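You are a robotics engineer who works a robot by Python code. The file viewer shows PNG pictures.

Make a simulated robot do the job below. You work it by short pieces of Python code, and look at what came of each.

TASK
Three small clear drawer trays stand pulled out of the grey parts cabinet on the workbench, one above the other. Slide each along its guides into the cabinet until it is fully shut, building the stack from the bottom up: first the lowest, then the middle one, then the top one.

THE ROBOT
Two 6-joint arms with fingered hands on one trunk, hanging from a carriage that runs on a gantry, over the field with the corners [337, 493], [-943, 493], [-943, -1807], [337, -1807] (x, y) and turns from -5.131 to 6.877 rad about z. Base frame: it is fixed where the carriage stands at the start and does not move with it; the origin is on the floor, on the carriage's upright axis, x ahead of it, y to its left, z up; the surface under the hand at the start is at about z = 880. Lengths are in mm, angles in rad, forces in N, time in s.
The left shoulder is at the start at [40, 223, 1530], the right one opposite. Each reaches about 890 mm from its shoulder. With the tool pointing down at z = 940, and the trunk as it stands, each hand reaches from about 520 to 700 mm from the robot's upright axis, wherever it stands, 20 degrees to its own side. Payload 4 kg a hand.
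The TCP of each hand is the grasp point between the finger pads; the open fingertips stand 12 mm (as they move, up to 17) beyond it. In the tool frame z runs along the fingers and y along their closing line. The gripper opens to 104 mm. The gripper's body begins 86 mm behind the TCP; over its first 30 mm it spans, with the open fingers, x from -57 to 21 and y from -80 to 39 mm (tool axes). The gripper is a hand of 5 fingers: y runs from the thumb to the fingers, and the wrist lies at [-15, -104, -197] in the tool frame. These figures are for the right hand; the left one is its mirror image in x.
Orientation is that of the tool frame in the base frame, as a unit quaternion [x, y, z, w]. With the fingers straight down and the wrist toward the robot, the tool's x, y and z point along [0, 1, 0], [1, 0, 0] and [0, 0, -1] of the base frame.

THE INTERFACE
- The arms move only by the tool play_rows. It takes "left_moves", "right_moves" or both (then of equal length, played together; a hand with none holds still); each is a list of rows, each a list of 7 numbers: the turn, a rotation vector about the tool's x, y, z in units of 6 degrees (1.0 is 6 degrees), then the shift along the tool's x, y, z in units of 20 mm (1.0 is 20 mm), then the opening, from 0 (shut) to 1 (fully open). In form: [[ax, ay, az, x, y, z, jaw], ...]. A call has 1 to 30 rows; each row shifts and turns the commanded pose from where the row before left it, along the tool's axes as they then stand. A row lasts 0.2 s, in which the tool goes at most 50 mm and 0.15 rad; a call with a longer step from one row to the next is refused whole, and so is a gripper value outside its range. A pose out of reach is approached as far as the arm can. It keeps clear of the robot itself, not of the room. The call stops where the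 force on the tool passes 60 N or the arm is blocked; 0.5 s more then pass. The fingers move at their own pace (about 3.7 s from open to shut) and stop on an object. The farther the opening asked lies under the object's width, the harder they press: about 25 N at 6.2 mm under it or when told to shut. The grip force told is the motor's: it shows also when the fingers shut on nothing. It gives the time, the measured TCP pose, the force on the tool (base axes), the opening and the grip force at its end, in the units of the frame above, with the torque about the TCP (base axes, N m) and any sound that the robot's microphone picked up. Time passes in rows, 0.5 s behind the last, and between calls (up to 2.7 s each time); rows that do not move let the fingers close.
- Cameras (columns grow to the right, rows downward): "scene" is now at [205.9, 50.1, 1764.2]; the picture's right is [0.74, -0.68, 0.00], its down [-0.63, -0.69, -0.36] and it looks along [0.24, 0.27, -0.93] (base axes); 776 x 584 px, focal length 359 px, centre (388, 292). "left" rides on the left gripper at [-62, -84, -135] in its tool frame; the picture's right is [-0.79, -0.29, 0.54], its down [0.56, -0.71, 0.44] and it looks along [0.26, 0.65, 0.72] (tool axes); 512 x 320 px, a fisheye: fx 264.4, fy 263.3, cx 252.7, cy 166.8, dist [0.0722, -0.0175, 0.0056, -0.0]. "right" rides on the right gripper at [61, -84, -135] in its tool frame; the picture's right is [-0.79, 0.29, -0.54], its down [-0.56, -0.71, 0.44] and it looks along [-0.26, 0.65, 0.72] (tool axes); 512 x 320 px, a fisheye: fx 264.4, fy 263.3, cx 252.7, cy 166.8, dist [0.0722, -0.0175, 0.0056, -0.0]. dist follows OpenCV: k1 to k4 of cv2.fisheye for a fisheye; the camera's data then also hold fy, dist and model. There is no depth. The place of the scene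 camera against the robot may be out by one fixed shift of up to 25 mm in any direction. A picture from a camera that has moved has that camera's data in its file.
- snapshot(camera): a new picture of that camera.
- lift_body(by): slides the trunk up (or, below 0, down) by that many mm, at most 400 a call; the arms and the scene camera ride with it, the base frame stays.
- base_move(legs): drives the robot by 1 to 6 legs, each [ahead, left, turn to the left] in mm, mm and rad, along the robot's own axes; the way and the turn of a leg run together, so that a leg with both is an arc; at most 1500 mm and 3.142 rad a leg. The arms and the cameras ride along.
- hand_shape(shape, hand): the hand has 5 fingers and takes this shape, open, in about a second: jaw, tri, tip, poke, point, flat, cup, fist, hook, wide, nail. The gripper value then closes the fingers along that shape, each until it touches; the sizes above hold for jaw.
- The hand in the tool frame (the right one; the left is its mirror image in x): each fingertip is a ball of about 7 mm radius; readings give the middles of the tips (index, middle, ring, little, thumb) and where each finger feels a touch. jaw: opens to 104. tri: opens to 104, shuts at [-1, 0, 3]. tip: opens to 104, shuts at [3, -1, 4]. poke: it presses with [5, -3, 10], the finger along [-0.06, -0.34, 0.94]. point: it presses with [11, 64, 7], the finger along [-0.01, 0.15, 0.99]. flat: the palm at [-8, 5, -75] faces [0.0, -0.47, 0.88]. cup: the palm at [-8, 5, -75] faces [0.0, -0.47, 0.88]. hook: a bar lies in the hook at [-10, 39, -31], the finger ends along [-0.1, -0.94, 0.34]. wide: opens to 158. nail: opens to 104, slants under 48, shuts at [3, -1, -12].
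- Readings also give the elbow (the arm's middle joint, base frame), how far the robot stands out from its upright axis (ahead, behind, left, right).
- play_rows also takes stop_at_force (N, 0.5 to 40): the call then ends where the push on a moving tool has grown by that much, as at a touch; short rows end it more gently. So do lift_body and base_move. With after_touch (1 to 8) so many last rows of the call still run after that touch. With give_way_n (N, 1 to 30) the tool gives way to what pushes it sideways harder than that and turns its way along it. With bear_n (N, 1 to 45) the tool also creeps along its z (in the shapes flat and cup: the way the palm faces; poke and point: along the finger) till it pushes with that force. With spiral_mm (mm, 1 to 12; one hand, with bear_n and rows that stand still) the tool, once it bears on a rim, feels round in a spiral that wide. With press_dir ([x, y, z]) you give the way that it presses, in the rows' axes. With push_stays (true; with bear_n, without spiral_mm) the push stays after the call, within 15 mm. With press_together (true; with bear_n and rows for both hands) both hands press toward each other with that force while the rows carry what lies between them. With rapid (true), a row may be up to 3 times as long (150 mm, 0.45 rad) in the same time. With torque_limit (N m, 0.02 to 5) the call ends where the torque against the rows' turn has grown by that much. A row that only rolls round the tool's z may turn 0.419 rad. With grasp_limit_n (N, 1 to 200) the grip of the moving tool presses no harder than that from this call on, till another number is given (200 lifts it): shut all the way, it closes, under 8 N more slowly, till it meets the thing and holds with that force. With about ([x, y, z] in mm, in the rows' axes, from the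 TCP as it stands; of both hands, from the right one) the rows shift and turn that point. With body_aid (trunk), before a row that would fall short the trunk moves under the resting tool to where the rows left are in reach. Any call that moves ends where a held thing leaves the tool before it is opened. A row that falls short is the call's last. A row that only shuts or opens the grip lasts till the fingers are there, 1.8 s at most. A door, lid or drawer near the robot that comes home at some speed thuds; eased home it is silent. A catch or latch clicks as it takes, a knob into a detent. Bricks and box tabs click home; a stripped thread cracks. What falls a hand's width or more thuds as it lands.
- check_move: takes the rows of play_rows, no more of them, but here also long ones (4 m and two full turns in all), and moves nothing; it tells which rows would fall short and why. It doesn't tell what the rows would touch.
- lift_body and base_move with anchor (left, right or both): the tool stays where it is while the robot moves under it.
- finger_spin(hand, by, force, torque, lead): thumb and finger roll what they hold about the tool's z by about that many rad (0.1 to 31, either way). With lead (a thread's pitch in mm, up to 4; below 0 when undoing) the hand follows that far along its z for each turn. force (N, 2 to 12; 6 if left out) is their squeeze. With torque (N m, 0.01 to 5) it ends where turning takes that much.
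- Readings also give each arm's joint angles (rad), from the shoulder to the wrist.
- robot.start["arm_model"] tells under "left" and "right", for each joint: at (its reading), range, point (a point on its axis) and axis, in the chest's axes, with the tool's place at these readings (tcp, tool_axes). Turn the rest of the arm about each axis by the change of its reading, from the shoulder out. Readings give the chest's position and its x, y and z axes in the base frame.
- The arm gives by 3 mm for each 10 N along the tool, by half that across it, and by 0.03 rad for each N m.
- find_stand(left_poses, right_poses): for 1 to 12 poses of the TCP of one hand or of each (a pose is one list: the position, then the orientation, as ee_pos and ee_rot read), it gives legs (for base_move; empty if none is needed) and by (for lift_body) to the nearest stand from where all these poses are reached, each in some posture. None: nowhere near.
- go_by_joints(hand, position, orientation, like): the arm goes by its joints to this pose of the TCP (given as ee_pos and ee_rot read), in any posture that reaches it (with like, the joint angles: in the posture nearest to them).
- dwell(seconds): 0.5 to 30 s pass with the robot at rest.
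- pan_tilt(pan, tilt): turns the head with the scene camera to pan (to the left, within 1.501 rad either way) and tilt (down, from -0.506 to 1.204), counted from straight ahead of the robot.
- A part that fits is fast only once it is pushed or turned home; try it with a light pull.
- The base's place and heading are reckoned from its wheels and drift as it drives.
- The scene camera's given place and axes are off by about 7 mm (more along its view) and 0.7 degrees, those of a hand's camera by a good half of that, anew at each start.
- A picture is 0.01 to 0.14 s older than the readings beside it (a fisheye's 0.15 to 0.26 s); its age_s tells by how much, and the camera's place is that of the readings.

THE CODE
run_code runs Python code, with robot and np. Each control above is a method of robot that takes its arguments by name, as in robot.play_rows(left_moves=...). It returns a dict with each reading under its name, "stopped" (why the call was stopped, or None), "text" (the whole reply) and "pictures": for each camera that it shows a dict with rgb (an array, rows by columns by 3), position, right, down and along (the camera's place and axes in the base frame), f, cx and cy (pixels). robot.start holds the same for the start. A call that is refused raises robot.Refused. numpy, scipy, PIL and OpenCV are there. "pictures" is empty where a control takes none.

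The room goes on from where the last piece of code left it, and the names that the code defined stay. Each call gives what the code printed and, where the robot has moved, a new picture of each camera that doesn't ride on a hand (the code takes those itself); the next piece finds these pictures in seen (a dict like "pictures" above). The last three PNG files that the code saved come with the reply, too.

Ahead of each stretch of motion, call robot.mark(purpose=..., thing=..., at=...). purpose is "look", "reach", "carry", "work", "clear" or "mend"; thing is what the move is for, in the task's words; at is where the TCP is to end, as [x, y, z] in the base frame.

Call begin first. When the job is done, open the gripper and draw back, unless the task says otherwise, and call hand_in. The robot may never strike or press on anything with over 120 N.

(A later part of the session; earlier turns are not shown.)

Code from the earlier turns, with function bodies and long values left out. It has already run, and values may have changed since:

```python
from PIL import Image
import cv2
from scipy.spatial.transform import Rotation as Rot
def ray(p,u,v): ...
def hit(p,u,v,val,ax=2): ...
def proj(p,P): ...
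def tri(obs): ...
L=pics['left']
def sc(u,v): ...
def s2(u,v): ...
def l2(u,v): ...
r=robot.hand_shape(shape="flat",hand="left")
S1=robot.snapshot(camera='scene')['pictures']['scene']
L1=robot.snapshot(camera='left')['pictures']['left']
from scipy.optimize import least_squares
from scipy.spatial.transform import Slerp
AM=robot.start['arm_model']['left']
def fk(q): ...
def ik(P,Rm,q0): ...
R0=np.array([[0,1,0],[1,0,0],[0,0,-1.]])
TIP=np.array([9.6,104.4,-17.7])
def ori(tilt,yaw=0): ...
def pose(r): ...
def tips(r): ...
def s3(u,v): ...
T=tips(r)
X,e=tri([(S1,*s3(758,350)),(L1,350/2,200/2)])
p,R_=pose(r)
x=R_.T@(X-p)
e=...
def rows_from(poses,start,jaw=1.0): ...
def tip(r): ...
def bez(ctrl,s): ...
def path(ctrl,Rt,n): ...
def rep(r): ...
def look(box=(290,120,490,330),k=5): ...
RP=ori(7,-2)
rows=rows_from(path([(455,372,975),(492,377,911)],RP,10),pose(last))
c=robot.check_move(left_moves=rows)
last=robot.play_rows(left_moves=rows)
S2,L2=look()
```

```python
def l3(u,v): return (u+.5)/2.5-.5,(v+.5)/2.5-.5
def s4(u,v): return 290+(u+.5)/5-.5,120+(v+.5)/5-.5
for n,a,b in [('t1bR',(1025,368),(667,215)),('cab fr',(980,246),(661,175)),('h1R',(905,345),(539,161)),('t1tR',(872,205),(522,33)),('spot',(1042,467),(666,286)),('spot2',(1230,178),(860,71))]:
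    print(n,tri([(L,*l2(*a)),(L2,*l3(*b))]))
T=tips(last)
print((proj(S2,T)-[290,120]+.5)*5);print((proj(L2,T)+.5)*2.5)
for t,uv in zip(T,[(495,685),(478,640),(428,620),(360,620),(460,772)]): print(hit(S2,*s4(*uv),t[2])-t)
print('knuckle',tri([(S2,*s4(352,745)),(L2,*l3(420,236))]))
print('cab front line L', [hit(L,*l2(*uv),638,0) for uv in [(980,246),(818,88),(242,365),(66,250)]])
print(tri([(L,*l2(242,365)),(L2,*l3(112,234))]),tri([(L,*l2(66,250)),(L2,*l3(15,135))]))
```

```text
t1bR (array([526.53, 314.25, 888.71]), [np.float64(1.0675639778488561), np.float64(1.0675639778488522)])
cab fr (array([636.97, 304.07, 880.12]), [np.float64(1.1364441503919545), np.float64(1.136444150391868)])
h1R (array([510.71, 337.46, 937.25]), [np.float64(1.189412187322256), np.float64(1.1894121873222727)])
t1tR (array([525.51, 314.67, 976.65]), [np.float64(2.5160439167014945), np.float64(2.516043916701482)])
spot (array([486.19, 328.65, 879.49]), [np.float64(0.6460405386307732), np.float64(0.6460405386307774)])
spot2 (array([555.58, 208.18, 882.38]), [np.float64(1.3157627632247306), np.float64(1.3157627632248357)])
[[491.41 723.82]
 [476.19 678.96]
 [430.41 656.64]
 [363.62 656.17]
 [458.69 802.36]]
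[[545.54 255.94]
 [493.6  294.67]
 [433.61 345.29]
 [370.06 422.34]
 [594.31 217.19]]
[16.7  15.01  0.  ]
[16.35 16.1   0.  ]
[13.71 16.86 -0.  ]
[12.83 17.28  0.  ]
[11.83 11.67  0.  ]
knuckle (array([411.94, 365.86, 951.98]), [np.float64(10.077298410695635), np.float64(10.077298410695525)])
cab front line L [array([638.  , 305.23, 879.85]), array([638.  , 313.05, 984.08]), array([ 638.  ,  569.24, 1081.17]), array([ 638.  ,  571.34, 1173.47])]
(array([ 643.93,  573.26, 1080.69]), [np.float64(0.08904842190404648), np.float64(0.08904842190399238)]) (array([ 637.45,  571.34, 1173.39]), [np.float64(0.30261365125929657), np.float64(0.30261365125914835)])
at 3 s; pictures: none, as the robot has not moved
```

```python
TIP=np.array([10.5,106.2,-18.4])
def line(pts): return rows_from([(np.array(t,float)-RP@TIP,RP) for t in pts],pose(last))
def at(t): return [float(x) for x in np.array(t)-RP@TIP]
def push(z,xend=634,xslow=620,y=377,F=8):
    t0=tip(last)
    xs=list(np.linspace(t0[0],xslow,19)[1:])+list(np.linspace(xslow,xend,10)[1:])
    pts=[(x,y+(t0[1]-y)*max(0,1-(i+1)/2),z+(t0[2]-z)*max(0,1-(i+1)/2)) for i,x in enumerate(xs)]
    return robot.play_rows(left_moves=line(pts),stop_at_force=F)
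robot.mark(purpose="work",thing="lowest drawer tray",at=at((631,377,911)))
last=push(911);rep(last)
S3,L3=look()
```

```text
time_s: 10.6
left_ee_pos: [533.9, 368.3, 856.2]
left_ee_rot: [0.708, 0.68, 0.131, 0.138]
left_contact_force: [-3.3, 0.2, 0.4]
left_moment: [0.01, -0.25, 0.0]
left_width: 0.2
left_finger_force: 0.0
left_shape: flat
left_fingertips: [[-15.1, 96.0, -23.5], [9.6, 104.7, -18.7], [35.6, 97.1, -24.1], [59.1, 72.6, -32.7], [-40.9, 57.8, -47.2]]
left_touch: [-, [13.1, 112.7, -17.8], -, -, -]
left_joint angles: [0.194, 0.258, 0.0, 0.906, 1.354, -0.211, -1.173]
left_elbow: [132.9, 315.0, 1207.8]
right_ee_pos: [614.7, 92.1, 979.8]
right_contact_force: [1.1, -0.1, -0.9]
left joints allow a turn about the tool's z of: [0.524, 0.0]
trunk travel left (down, up): [-783.0, 17.0]
robot x, y, heading: [-2.5, -0.9, -0.004]
stands out: [691.0, 94.0, 438.0, 296.0]
chest position: [-0.1, 0.3, 1529.3]
chest axes: [[1.0, -0.0001, -0.0005], [0.0001, 1.0, 0.0], [0.0005, 0.0, 1.0]]
head pan, tilt: [0.829, 1.201]
heard: click
stopped in row 27 (left hand): the force on the tool changed by as much as was asked; the commanded pose now lies on the row's line, as far along as the tool got
tips [[613.49 350.07 913.9 ]
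 [624.35 374.34 912.64]
 [616.35 400.69 914.76]
 [591.39 425.23 913.53]
 [568.19 326.11 921.67]]
at 11 s; pictures: scene, s.png, l.png
```

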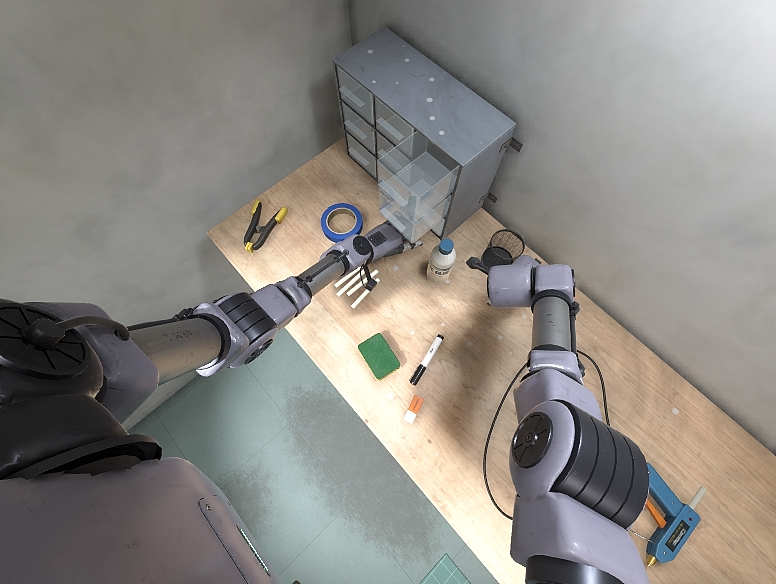

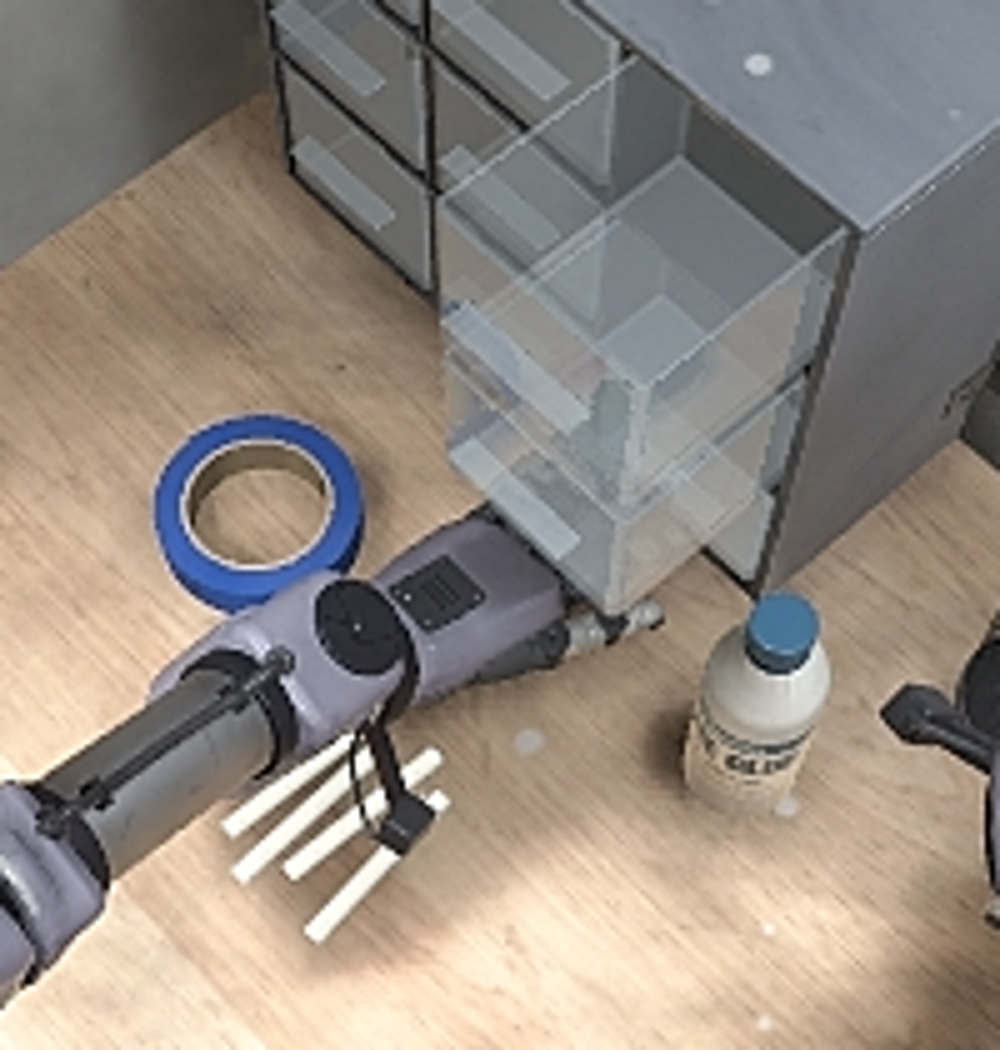

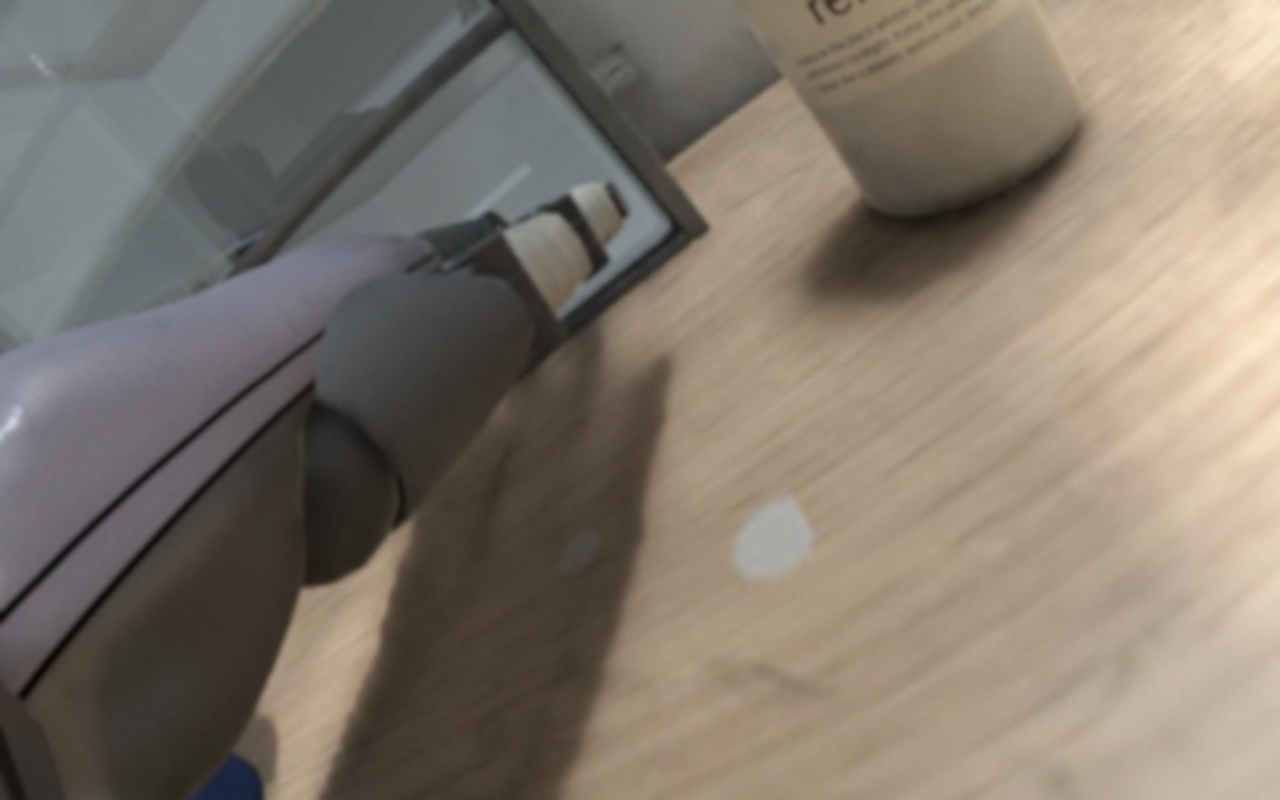

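```python
def avg(cam,n=5):
    ps=[robot.snapshot(camera=cam)['pictures'][cam] for _ in range(n)]
    p=dict(ps[-1]);p['rgb']=np.mean([q['rgb'] for q in ps],0).astype(np.uint8);return p
def rect(p,x0,yr,zr,k=2.5):
    ys=np.arange(yr[1],yr[0],-1/k);zs=np.arange(zr[1],zr[0],-1/k)
    Y,Z=np.meshgrid(ys,zs);uv=proj(p,np.stack([np.full(Y.size,x0),Y.ravel(),Z.ravel()],1)).astype(np.float32)
    return cv2.remap(p['rgb'],uv[:,0].reshape(Y.shape),uv[:,1].reshape(Y.shape),cv2.INTER_CUBIC)
Image.fromarray(rect(S3,655,(290,750),(850,1200))).save('s.png')
Image.fromarray(np.clip(rect(L3,634,(280,600),(860,1100),3.5)*1.6,0,255).astype(np.uint8)).save('l.png')
print(tri([(L,*l2(980,246)),(L3,*l3(708,231)),(L2,*l3(661,175))]))
```

```text
(array([637.3 , 303.97, 879.72]), [np.float64(1.3080628169830903), np.float64(0.5533959800979971), np.float64(1.0179871446226312)])
at 11 s; pictures: s.png, l.png
```

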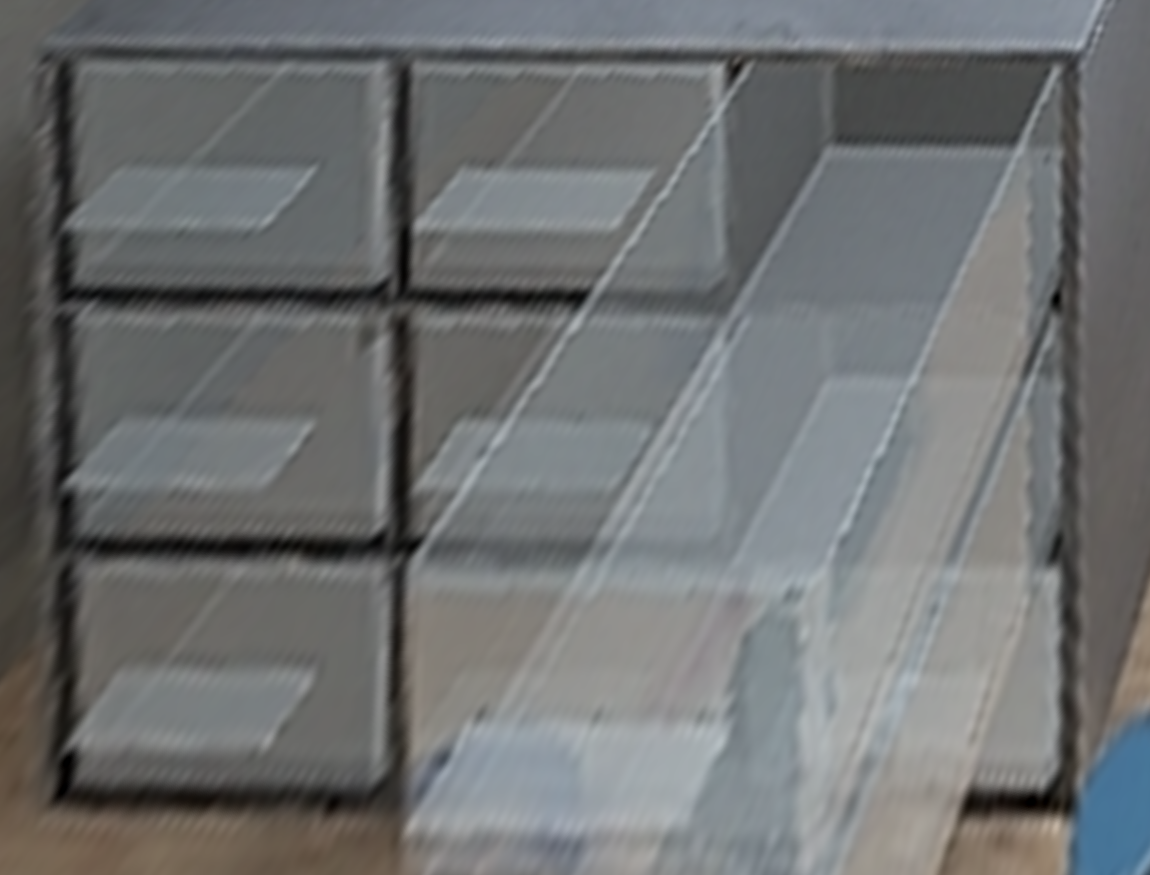

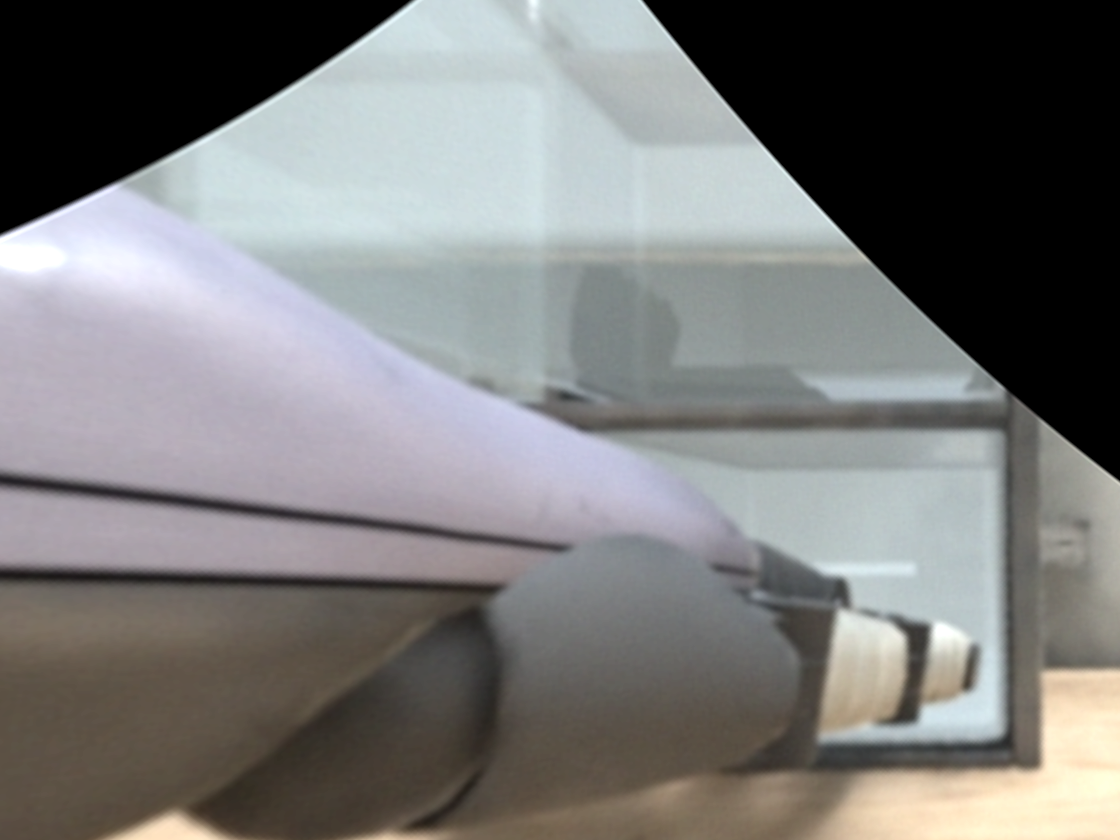

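```python
def nexttray(z):
    ps=path([(520,377,z-100),(480,377,z-100),(482,377,z-20),(498,377,z)],RP,12)
    print(np.array([P+R_@TIP for P,R_ in ps]))
    rows=rows_from(ps,pose(last));c=robot.check_move(left_moves=rows);print(c['text'])
    assert 'every row is in reach' in c['text']
    return robot.play_rows(left_moves=rows)
robot.mark(purpose="reach",thing="middle drawer tray",at=at((498,377,1011)))
last=nexttray(1011);rep(last)
S4,L4=look()
Image.fromarray(np.clip(rect(L4,524,(280,600),(900,1140),3.5)*1.4,0,255).astype(np.uint8)).save('r.png')
```

```text
[[ 617.71  375.32  912.78]
 [ 596.65  375.66  912.54]
 [ 568.99  376.08  913.06]
 [ 540.97  376.45  916.16]
 [ 517.34  376.72  923.92]
 [ 500.74  376.89  937.37]
 [ 491.69  376.96  955.41]
 [ 488.99  376.99  974.84]
 [ 490.48  377.    991.72]
 [ 493.77  377.   1003.32]
 [ 496.77  377.   1009.29]
 [ 498.    377.   1011.  ]]
every row is in reach
left fingertips at the last pose, as now bent (base frame): [[489.0, 354.0, 1012.0], [500.0, 378.0, 1011.0], [492.0, 403.0, 1013.0], [467.0, 428.0, 1013.0], [444.0, 329.0, 1020.0]]
time_s: 13.3
left_ee_pos: [408.4, 371.1, 954.9]
left_ee_rot: [0.706, 0.686, 0.126, 0.127]
left_contact_force: [-0.7, 0.3, 0.4]
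left_moment: [-0.01, 0.01, -0.03]
left_width: 0.2
left_finger_force: 0.0
left_shape: flat
left_fingertips: [[-15.1, 96.0, -23.5], [10.5, 106.0, -19.5], [35.6, 97.1, -24.1], [59.1, 72.6, -32.7], [-40.9, 57.8, -47.2]]
left_joint angles: [-0.37, 0.312, 0.0, 1.672, 0.288, -0.29, 0.012]
left_elbow: [-49.5, 329.6, 1212.2]
right_ee_pos: [615.3, 92.2, 980.1]
right_contact_force: [0.0, 0.3, -0.4]
left joints allow a turn about the tool's z of: [2.793, 0.0]
trunk travel left (down, up): [-783.0, 17.0]
robot x, y, heading: [-2.5, -0.9, -0.004]
stands out: [692.0, 114.0, 436.0, 296.0]
chest position: [0.3, 0.3, 1529.3]
chest axes: [[1.0, 0.0, 0.0001], [0.0, 1.0, 0.0], [-0.0001, 0.0, 1.0]]
head pan, tilt: [0.829, 1.201]
tips [[ 489.53  353.51 1010.62]
 [ 501.01  378.8  1010.49]
 [ 491.77  404.17 1011.75]
 [ 466.48  428.39 1011.27]
 [ 444.73  328.93 1019.27]]
at 13 s; pictures: scene, s.png, l.png, r.png
```

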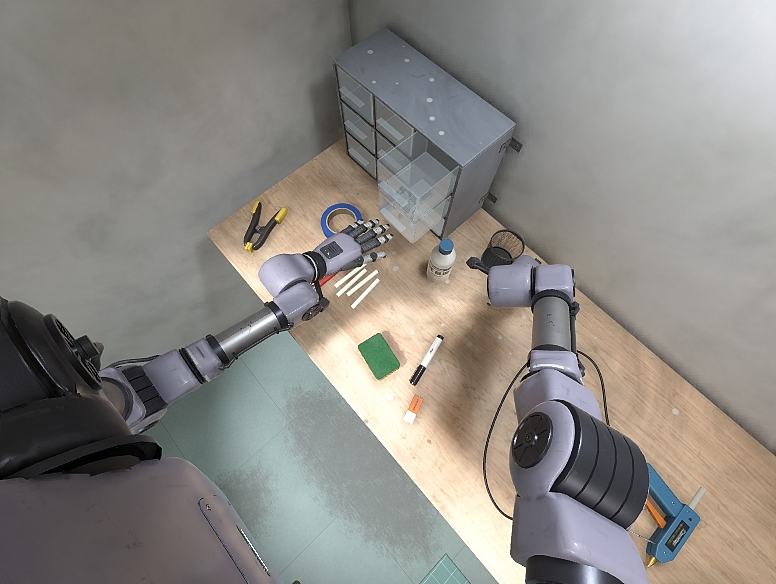

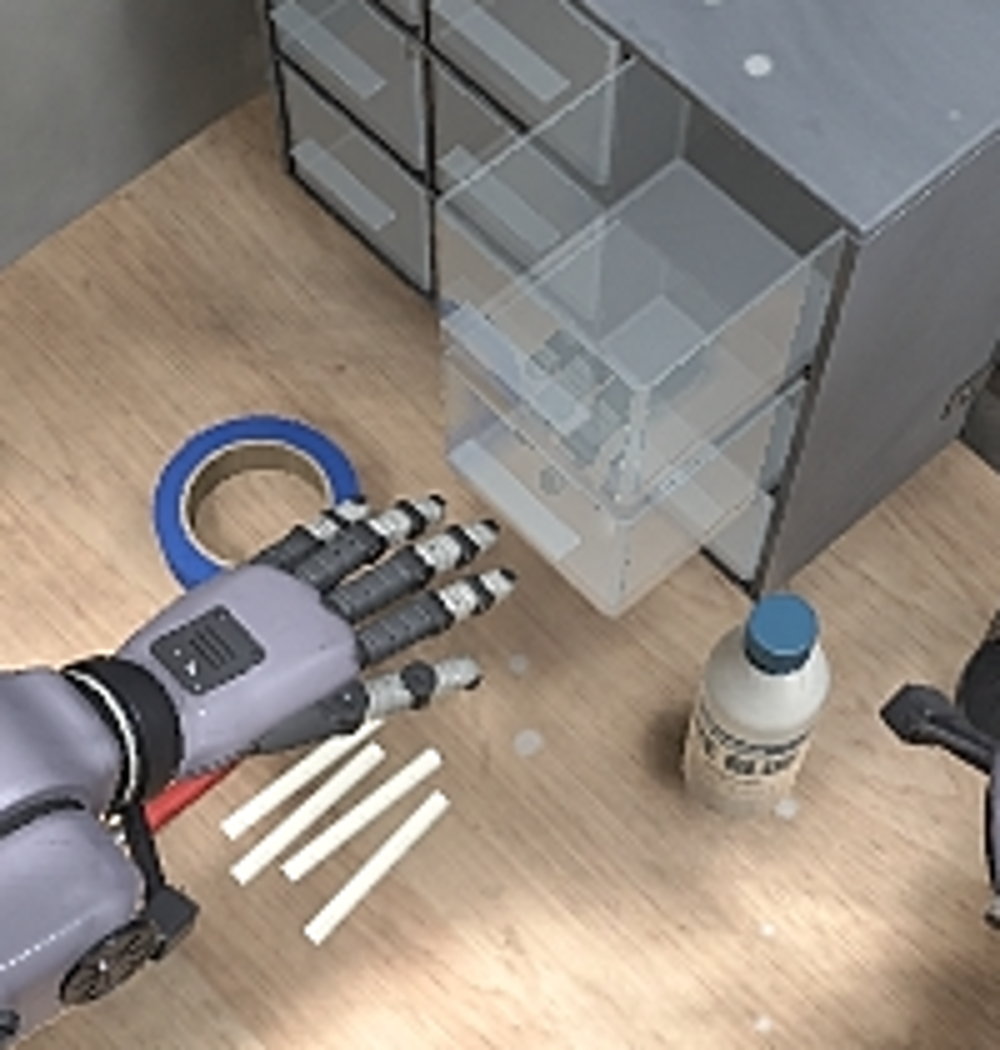

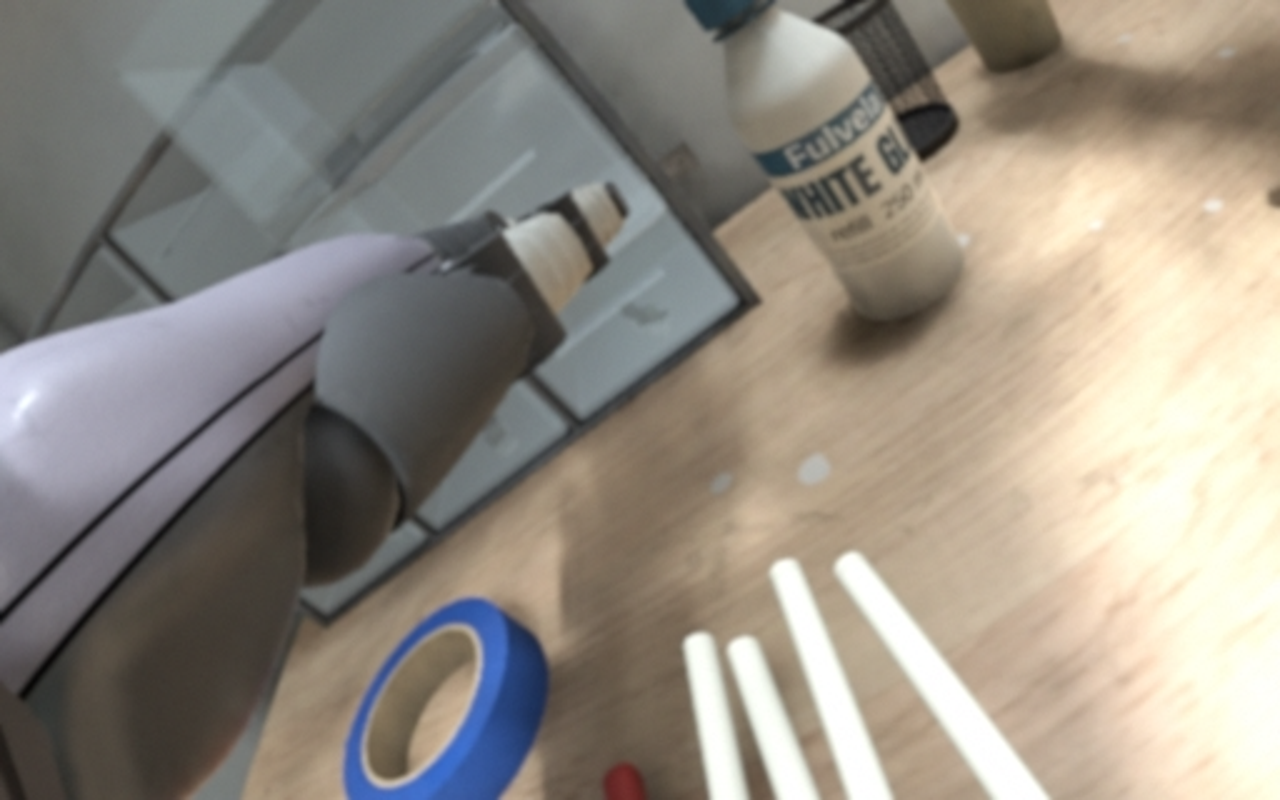

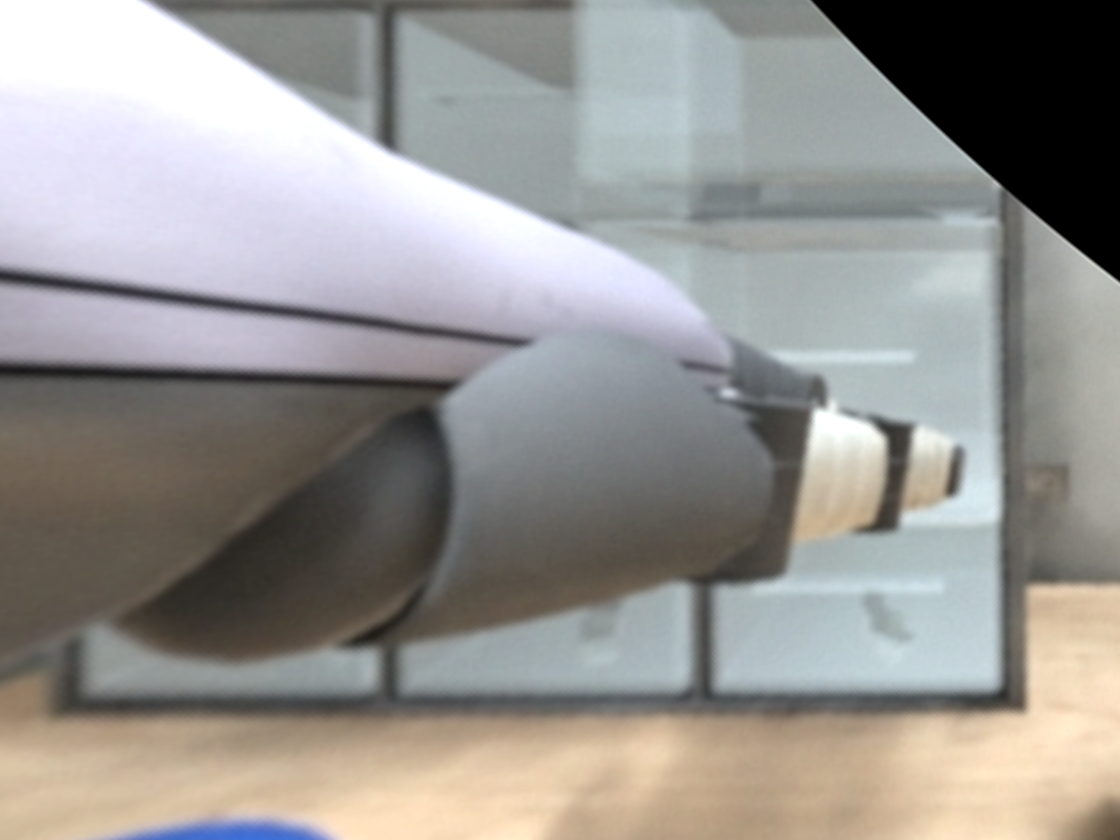

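```python
robot.mark(purpose="work",thing="middle drawer tray",at=at((628,377,1011)))
last=push(1011,xend=635);rep(last)
S5,L5=look()
Image.fromarray(rect(S5,655,(290,750),(850,1200))).save('r.png')
```

```text
time_s: 20.1
left_ee_pos: [534.4, 368.9, 956.1]
left_ee_rot: [0.708, 0.681, 0.128, 0.134]
left_contact_force: [-2.8, -0.8, -0.2]
left_moment: [0.0, -0.21, -0.01]
left_width: 0.2
left_finger_force: 0.0
left_shape: flat
left_fingertips: [[-15.1, 96.0, -23.5], [10.6, 103.8, -16.7], [35.6, 97.1, -24.1], [58.9, 73.2, -33.6], [-40.9, 57.8, -47.2]]
left_touch: [-, [13.4, 111.7, -15.7], -, -, -]
left_joint angles: [0.009, 0.25, 0.0, 1.382, 0.454, -0.386, -0.23]
left_elbow: [74.7, 307.5, 1194.3]
right_ee_pos: [614.7, 92.1, 979.8]
right_contact_force: [-0.4, -0.2, -0.7]
left joints allow a turn about the tool's z of: [2.618, 0.0]
trunk travel left (down, up): [-783.0, 17.0]
robot x, y, heading: [-2.5, -0.9, -0.004]
stands out: [691.0, 94.0, 433.0, 296.0]
chest position: [0.0, 0.3, 1529.3]
chest axes: [[1.0, 0.0, -0.0004], [0.0, 1.0, 0.0], [0.0004, 0.0, 1.0]]
head pan, tilt: [0.829, 1.201]
heard: click
stopped in row 26 (left hand): the force on the tool changed by as much as was asked; the commanded pose now lies on the row's line, as far along as the tool got
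tips [[ 614.59  350.72 1012.98]
 [ 625.33  376.02 1009.45]
 [ 617.38  401.35 1013.87]
 [ 592.59  425.64 1013.98]
 [ 569.41  326.68 1021.17]]
at 20 s; pictures: scene, s.png, l.png, r.png
```

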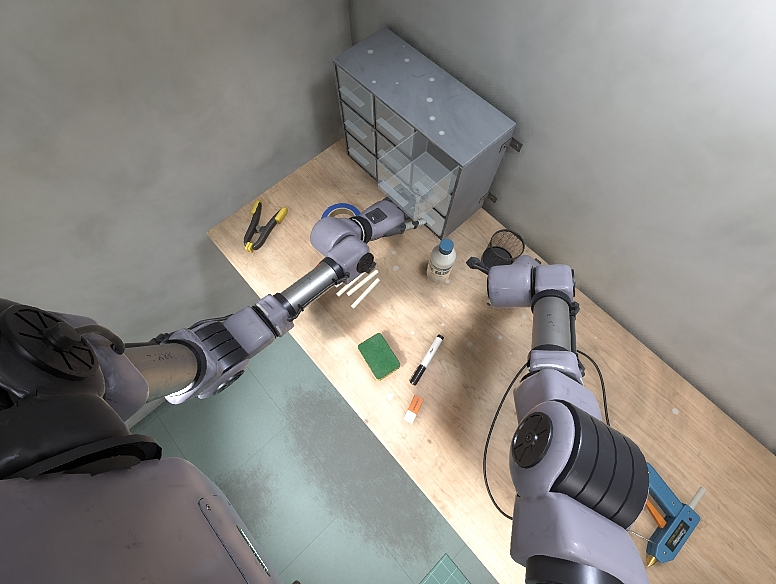

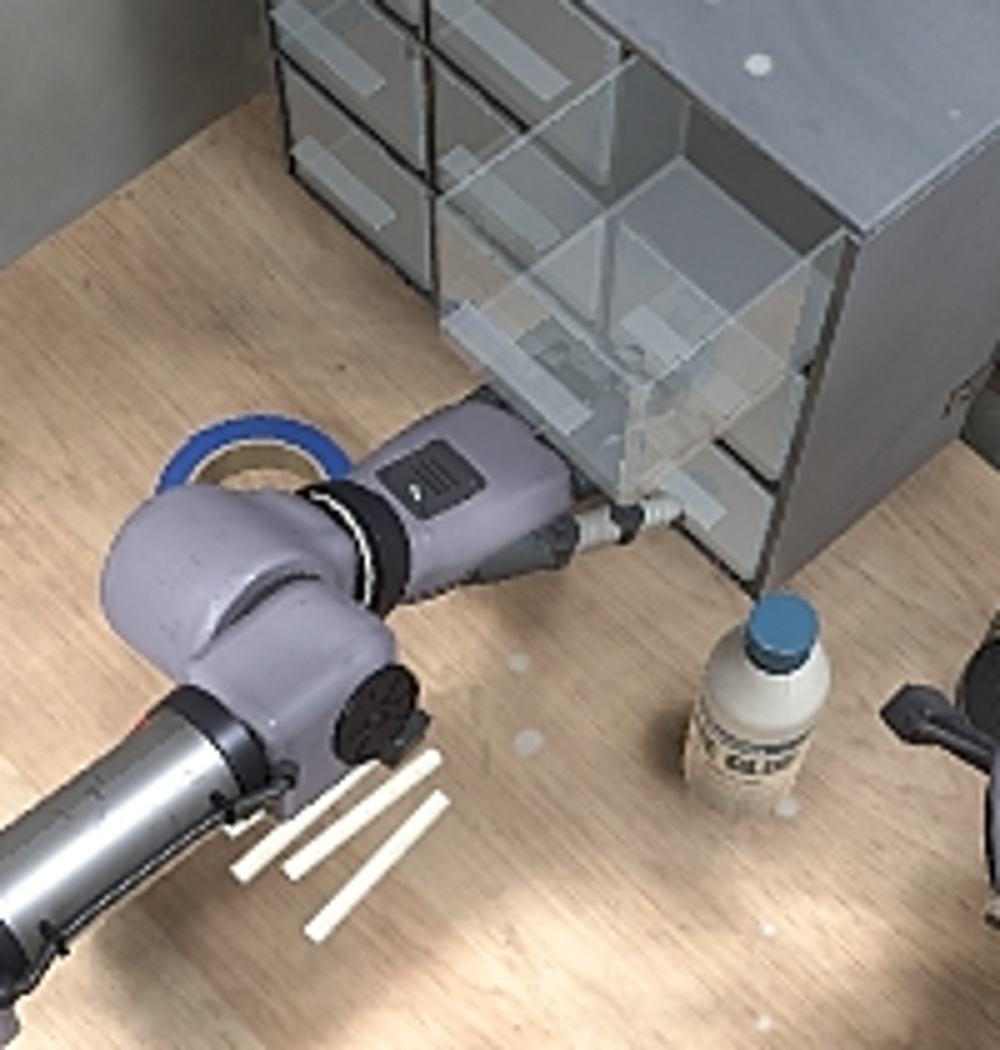

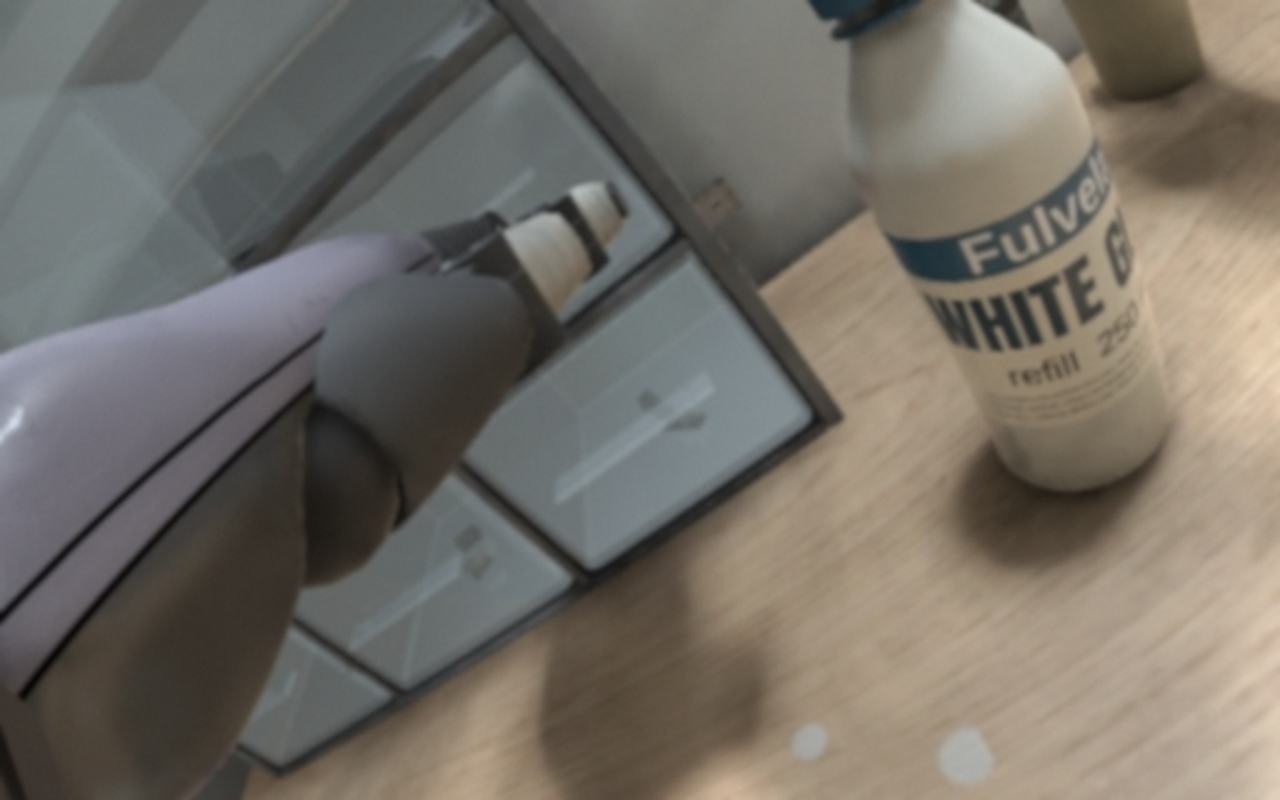

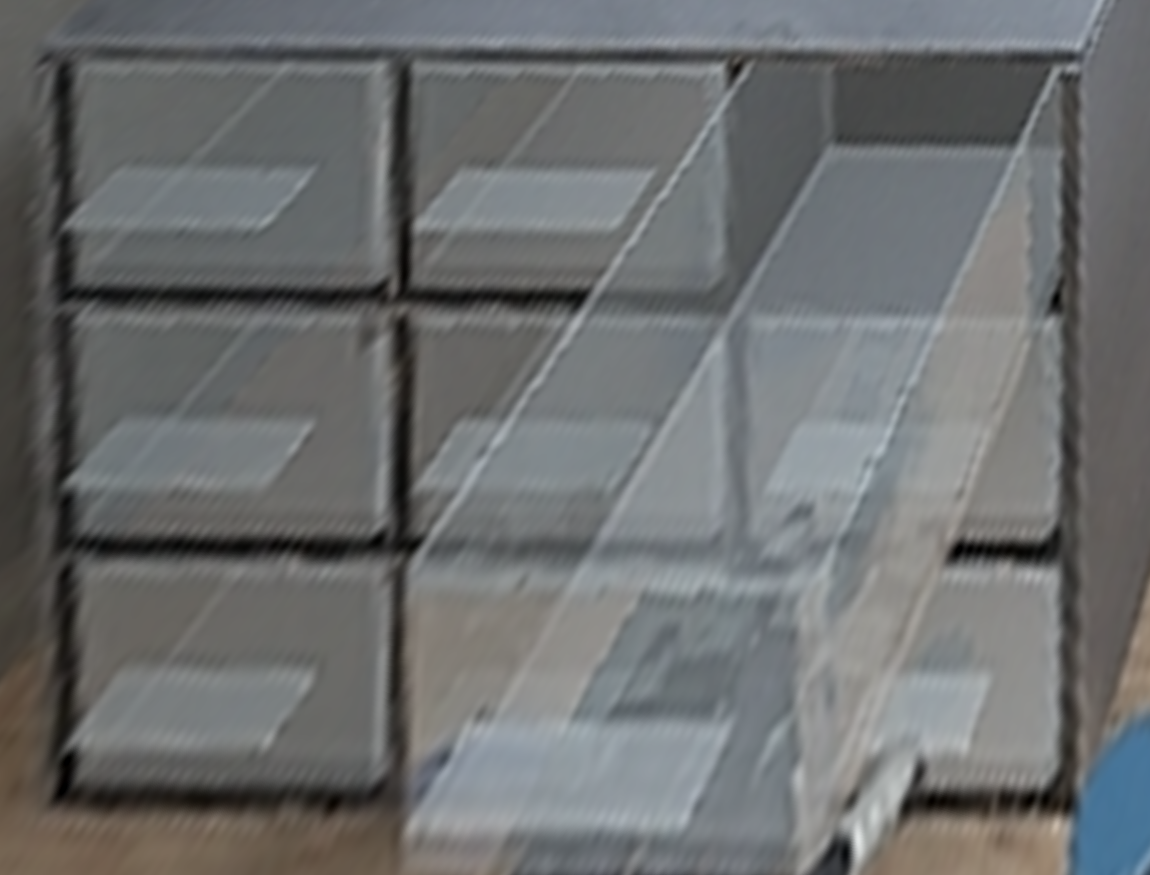

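```python
robot.mark(purpose="reach",thing="top drawer tray",at=at((498,377,1111)))
last=nexttray(1111);rep(last)
assert last['stopped'] is None and abs(tip(last)[2]-1111)<4
robot.mark(purpose="work",thing="top drawer tray",at=at((628,377,1111)))
last=push(1111,xend=635);rep(last)
S6,L6=look((290,60,490,270))
Image.fromarray(rect(S6,655,(290,750),(850,1200))).save('r.png')
```

```text
[[ 618.68  375.94 1011.84]
 [ 597.42  376.16 1011.79]
 [ 569.53  376.42 1012.55]
 [ 541.28  376.66 1015.86]
 [ 517.49  376.83 1023.77]
 [ 500.81  376.93 1037.31]
 [ 491.71  376.98 1055.39]
 [ 488.99  376.99 1074.83]
 [ 490.48  377.   1091.72]
 [ 493.77  377.   1103.32]
 [ 496.77  377.   1109.29]
 [ 498.    377.   1111.  ]]
every row is in reach
left fingertips at the last pose, as now bent (base frame): [[488.0, 352.0, 1113.0], [498.0, 377.0, 1110.0], [491.0, 402.0, 1113.0], [466.0, 427.0, 1114.0], [443.0, 328.0, 1121.0]]
time_s: 22.8
left_ee_pos: [407.6, 369.2, 1055.4]
left_ee_rot: [0.709, 0.681, 0.125, 0.133]
left_contact_force: [-0.6, 0.1, 0.6]
left_moment: [0.04, 0.01, -0.01]
left_width: 0.2
left_finger_force: 0.1
left_shape: flat
left_fingertips: [[-15.1, 96.0, -23.5], [10.0, 103.0, -14.9], [35.6, 97.1, -24.1], [59.3, 72.1, -32.6], [-40.9, 57.8, -47.2]]
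left_joint angles: [-0.473, 0.459, 0.0, 1.991, 0.148, -0.489, 0.307]
left_elbow: [-73.1, 374.7, 1242.4]
right_ee_pos: [615.3, 92.0, 980.1]
right_contact_force: [-0.8, 0.0, 0.2]
left joints allow a turn about the tool's z of: [2.443, -2.443]
trunk travel left (down, up): [-783.0, 17.0]
robot x, y, heading: [-2.5, -0.9, -0.004]
stands out: [692.0, 138.0, 444.0, 296.0]
chest position: [0.3, 0.3, 1529.3]
chest axes: [[1.0, 0.0, 0.0001], [0.0, 1.0, 0.0], [-0.0001, 0.0, 1.0]]
head pan, tilt: [0.829, 1.201]
tips [[ 488.09  351.   1111.85]
 [ 498.73  375.67 1106.24]
 [ 490.98  401.63 1112.61]
 [ 465.59  426.39 1111.48]
 [ 442.91  327.07 1120.36]]
time_s: 29.6
left_ee_pos: [534.4, 371.1, 1055.9]
left_ee_rot: [0.706, 0.684, 0.132, 0.131]
left_contact_force: [-3.8, 0.2, 0.4]
left_moment: [0.01, -0.26, 0.02]
left_width: 0.2
left_finger_force: 0.0
left_shape: flat
left_fingertips: [[-15.1, 96.0, -23.5], [9.9, 104.3, -17.6], [35.6, 97.1, -24.1], [59.4, 73.7, -33.2], [-40.9, 57.8, -47.2]]
left_touch: [-, [13.6, 112.8, -16.6], -, -, -]
left_joint angles: [-0.054, 0.321, 0.0, 1.714, 0.295, -0.632, 0.024]
left_elbow: [54.3, 332.3, 1203.6]
right_ee_pos: [614.8, 92.1, 979.8]
right_contact_force: [-0.2, 0.9, -0.7]
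left joints allow a turn about the tool's z of: [2.793, -2.967]
trunk travel left (down, up): [-783.0, 17.0]
robot x, y, heading: [-2.4, -0.9, -0.004]
stands out: [691.0, 94.0, 435.0, 296.0]
chest position: [0.0, 0.3, 1529.3]
chest axes: [[1.0, -0.0001, -0.0004], [0.0001, 1.0, 0.0], [0.0004, 0.0, 1.0]]
head pan, tilt: [0.829, 1.201]
heard: click
stopped in row 25 (left hand): the force on the tool changed by as much as was asked; the commanded pose now lies on the row's line, as far along as the tool got
tips [[ 614.68  353.15 1112.73]
 [ 625.31  377.86 1110.45]
 [ 617.02  403.8  1114.05]
 [ 592.64  428.35 1114.15]
 [ 569.7   328.65 1120.65]]
at 30 s; pictures: scene, s.png, l.png, r.png
```

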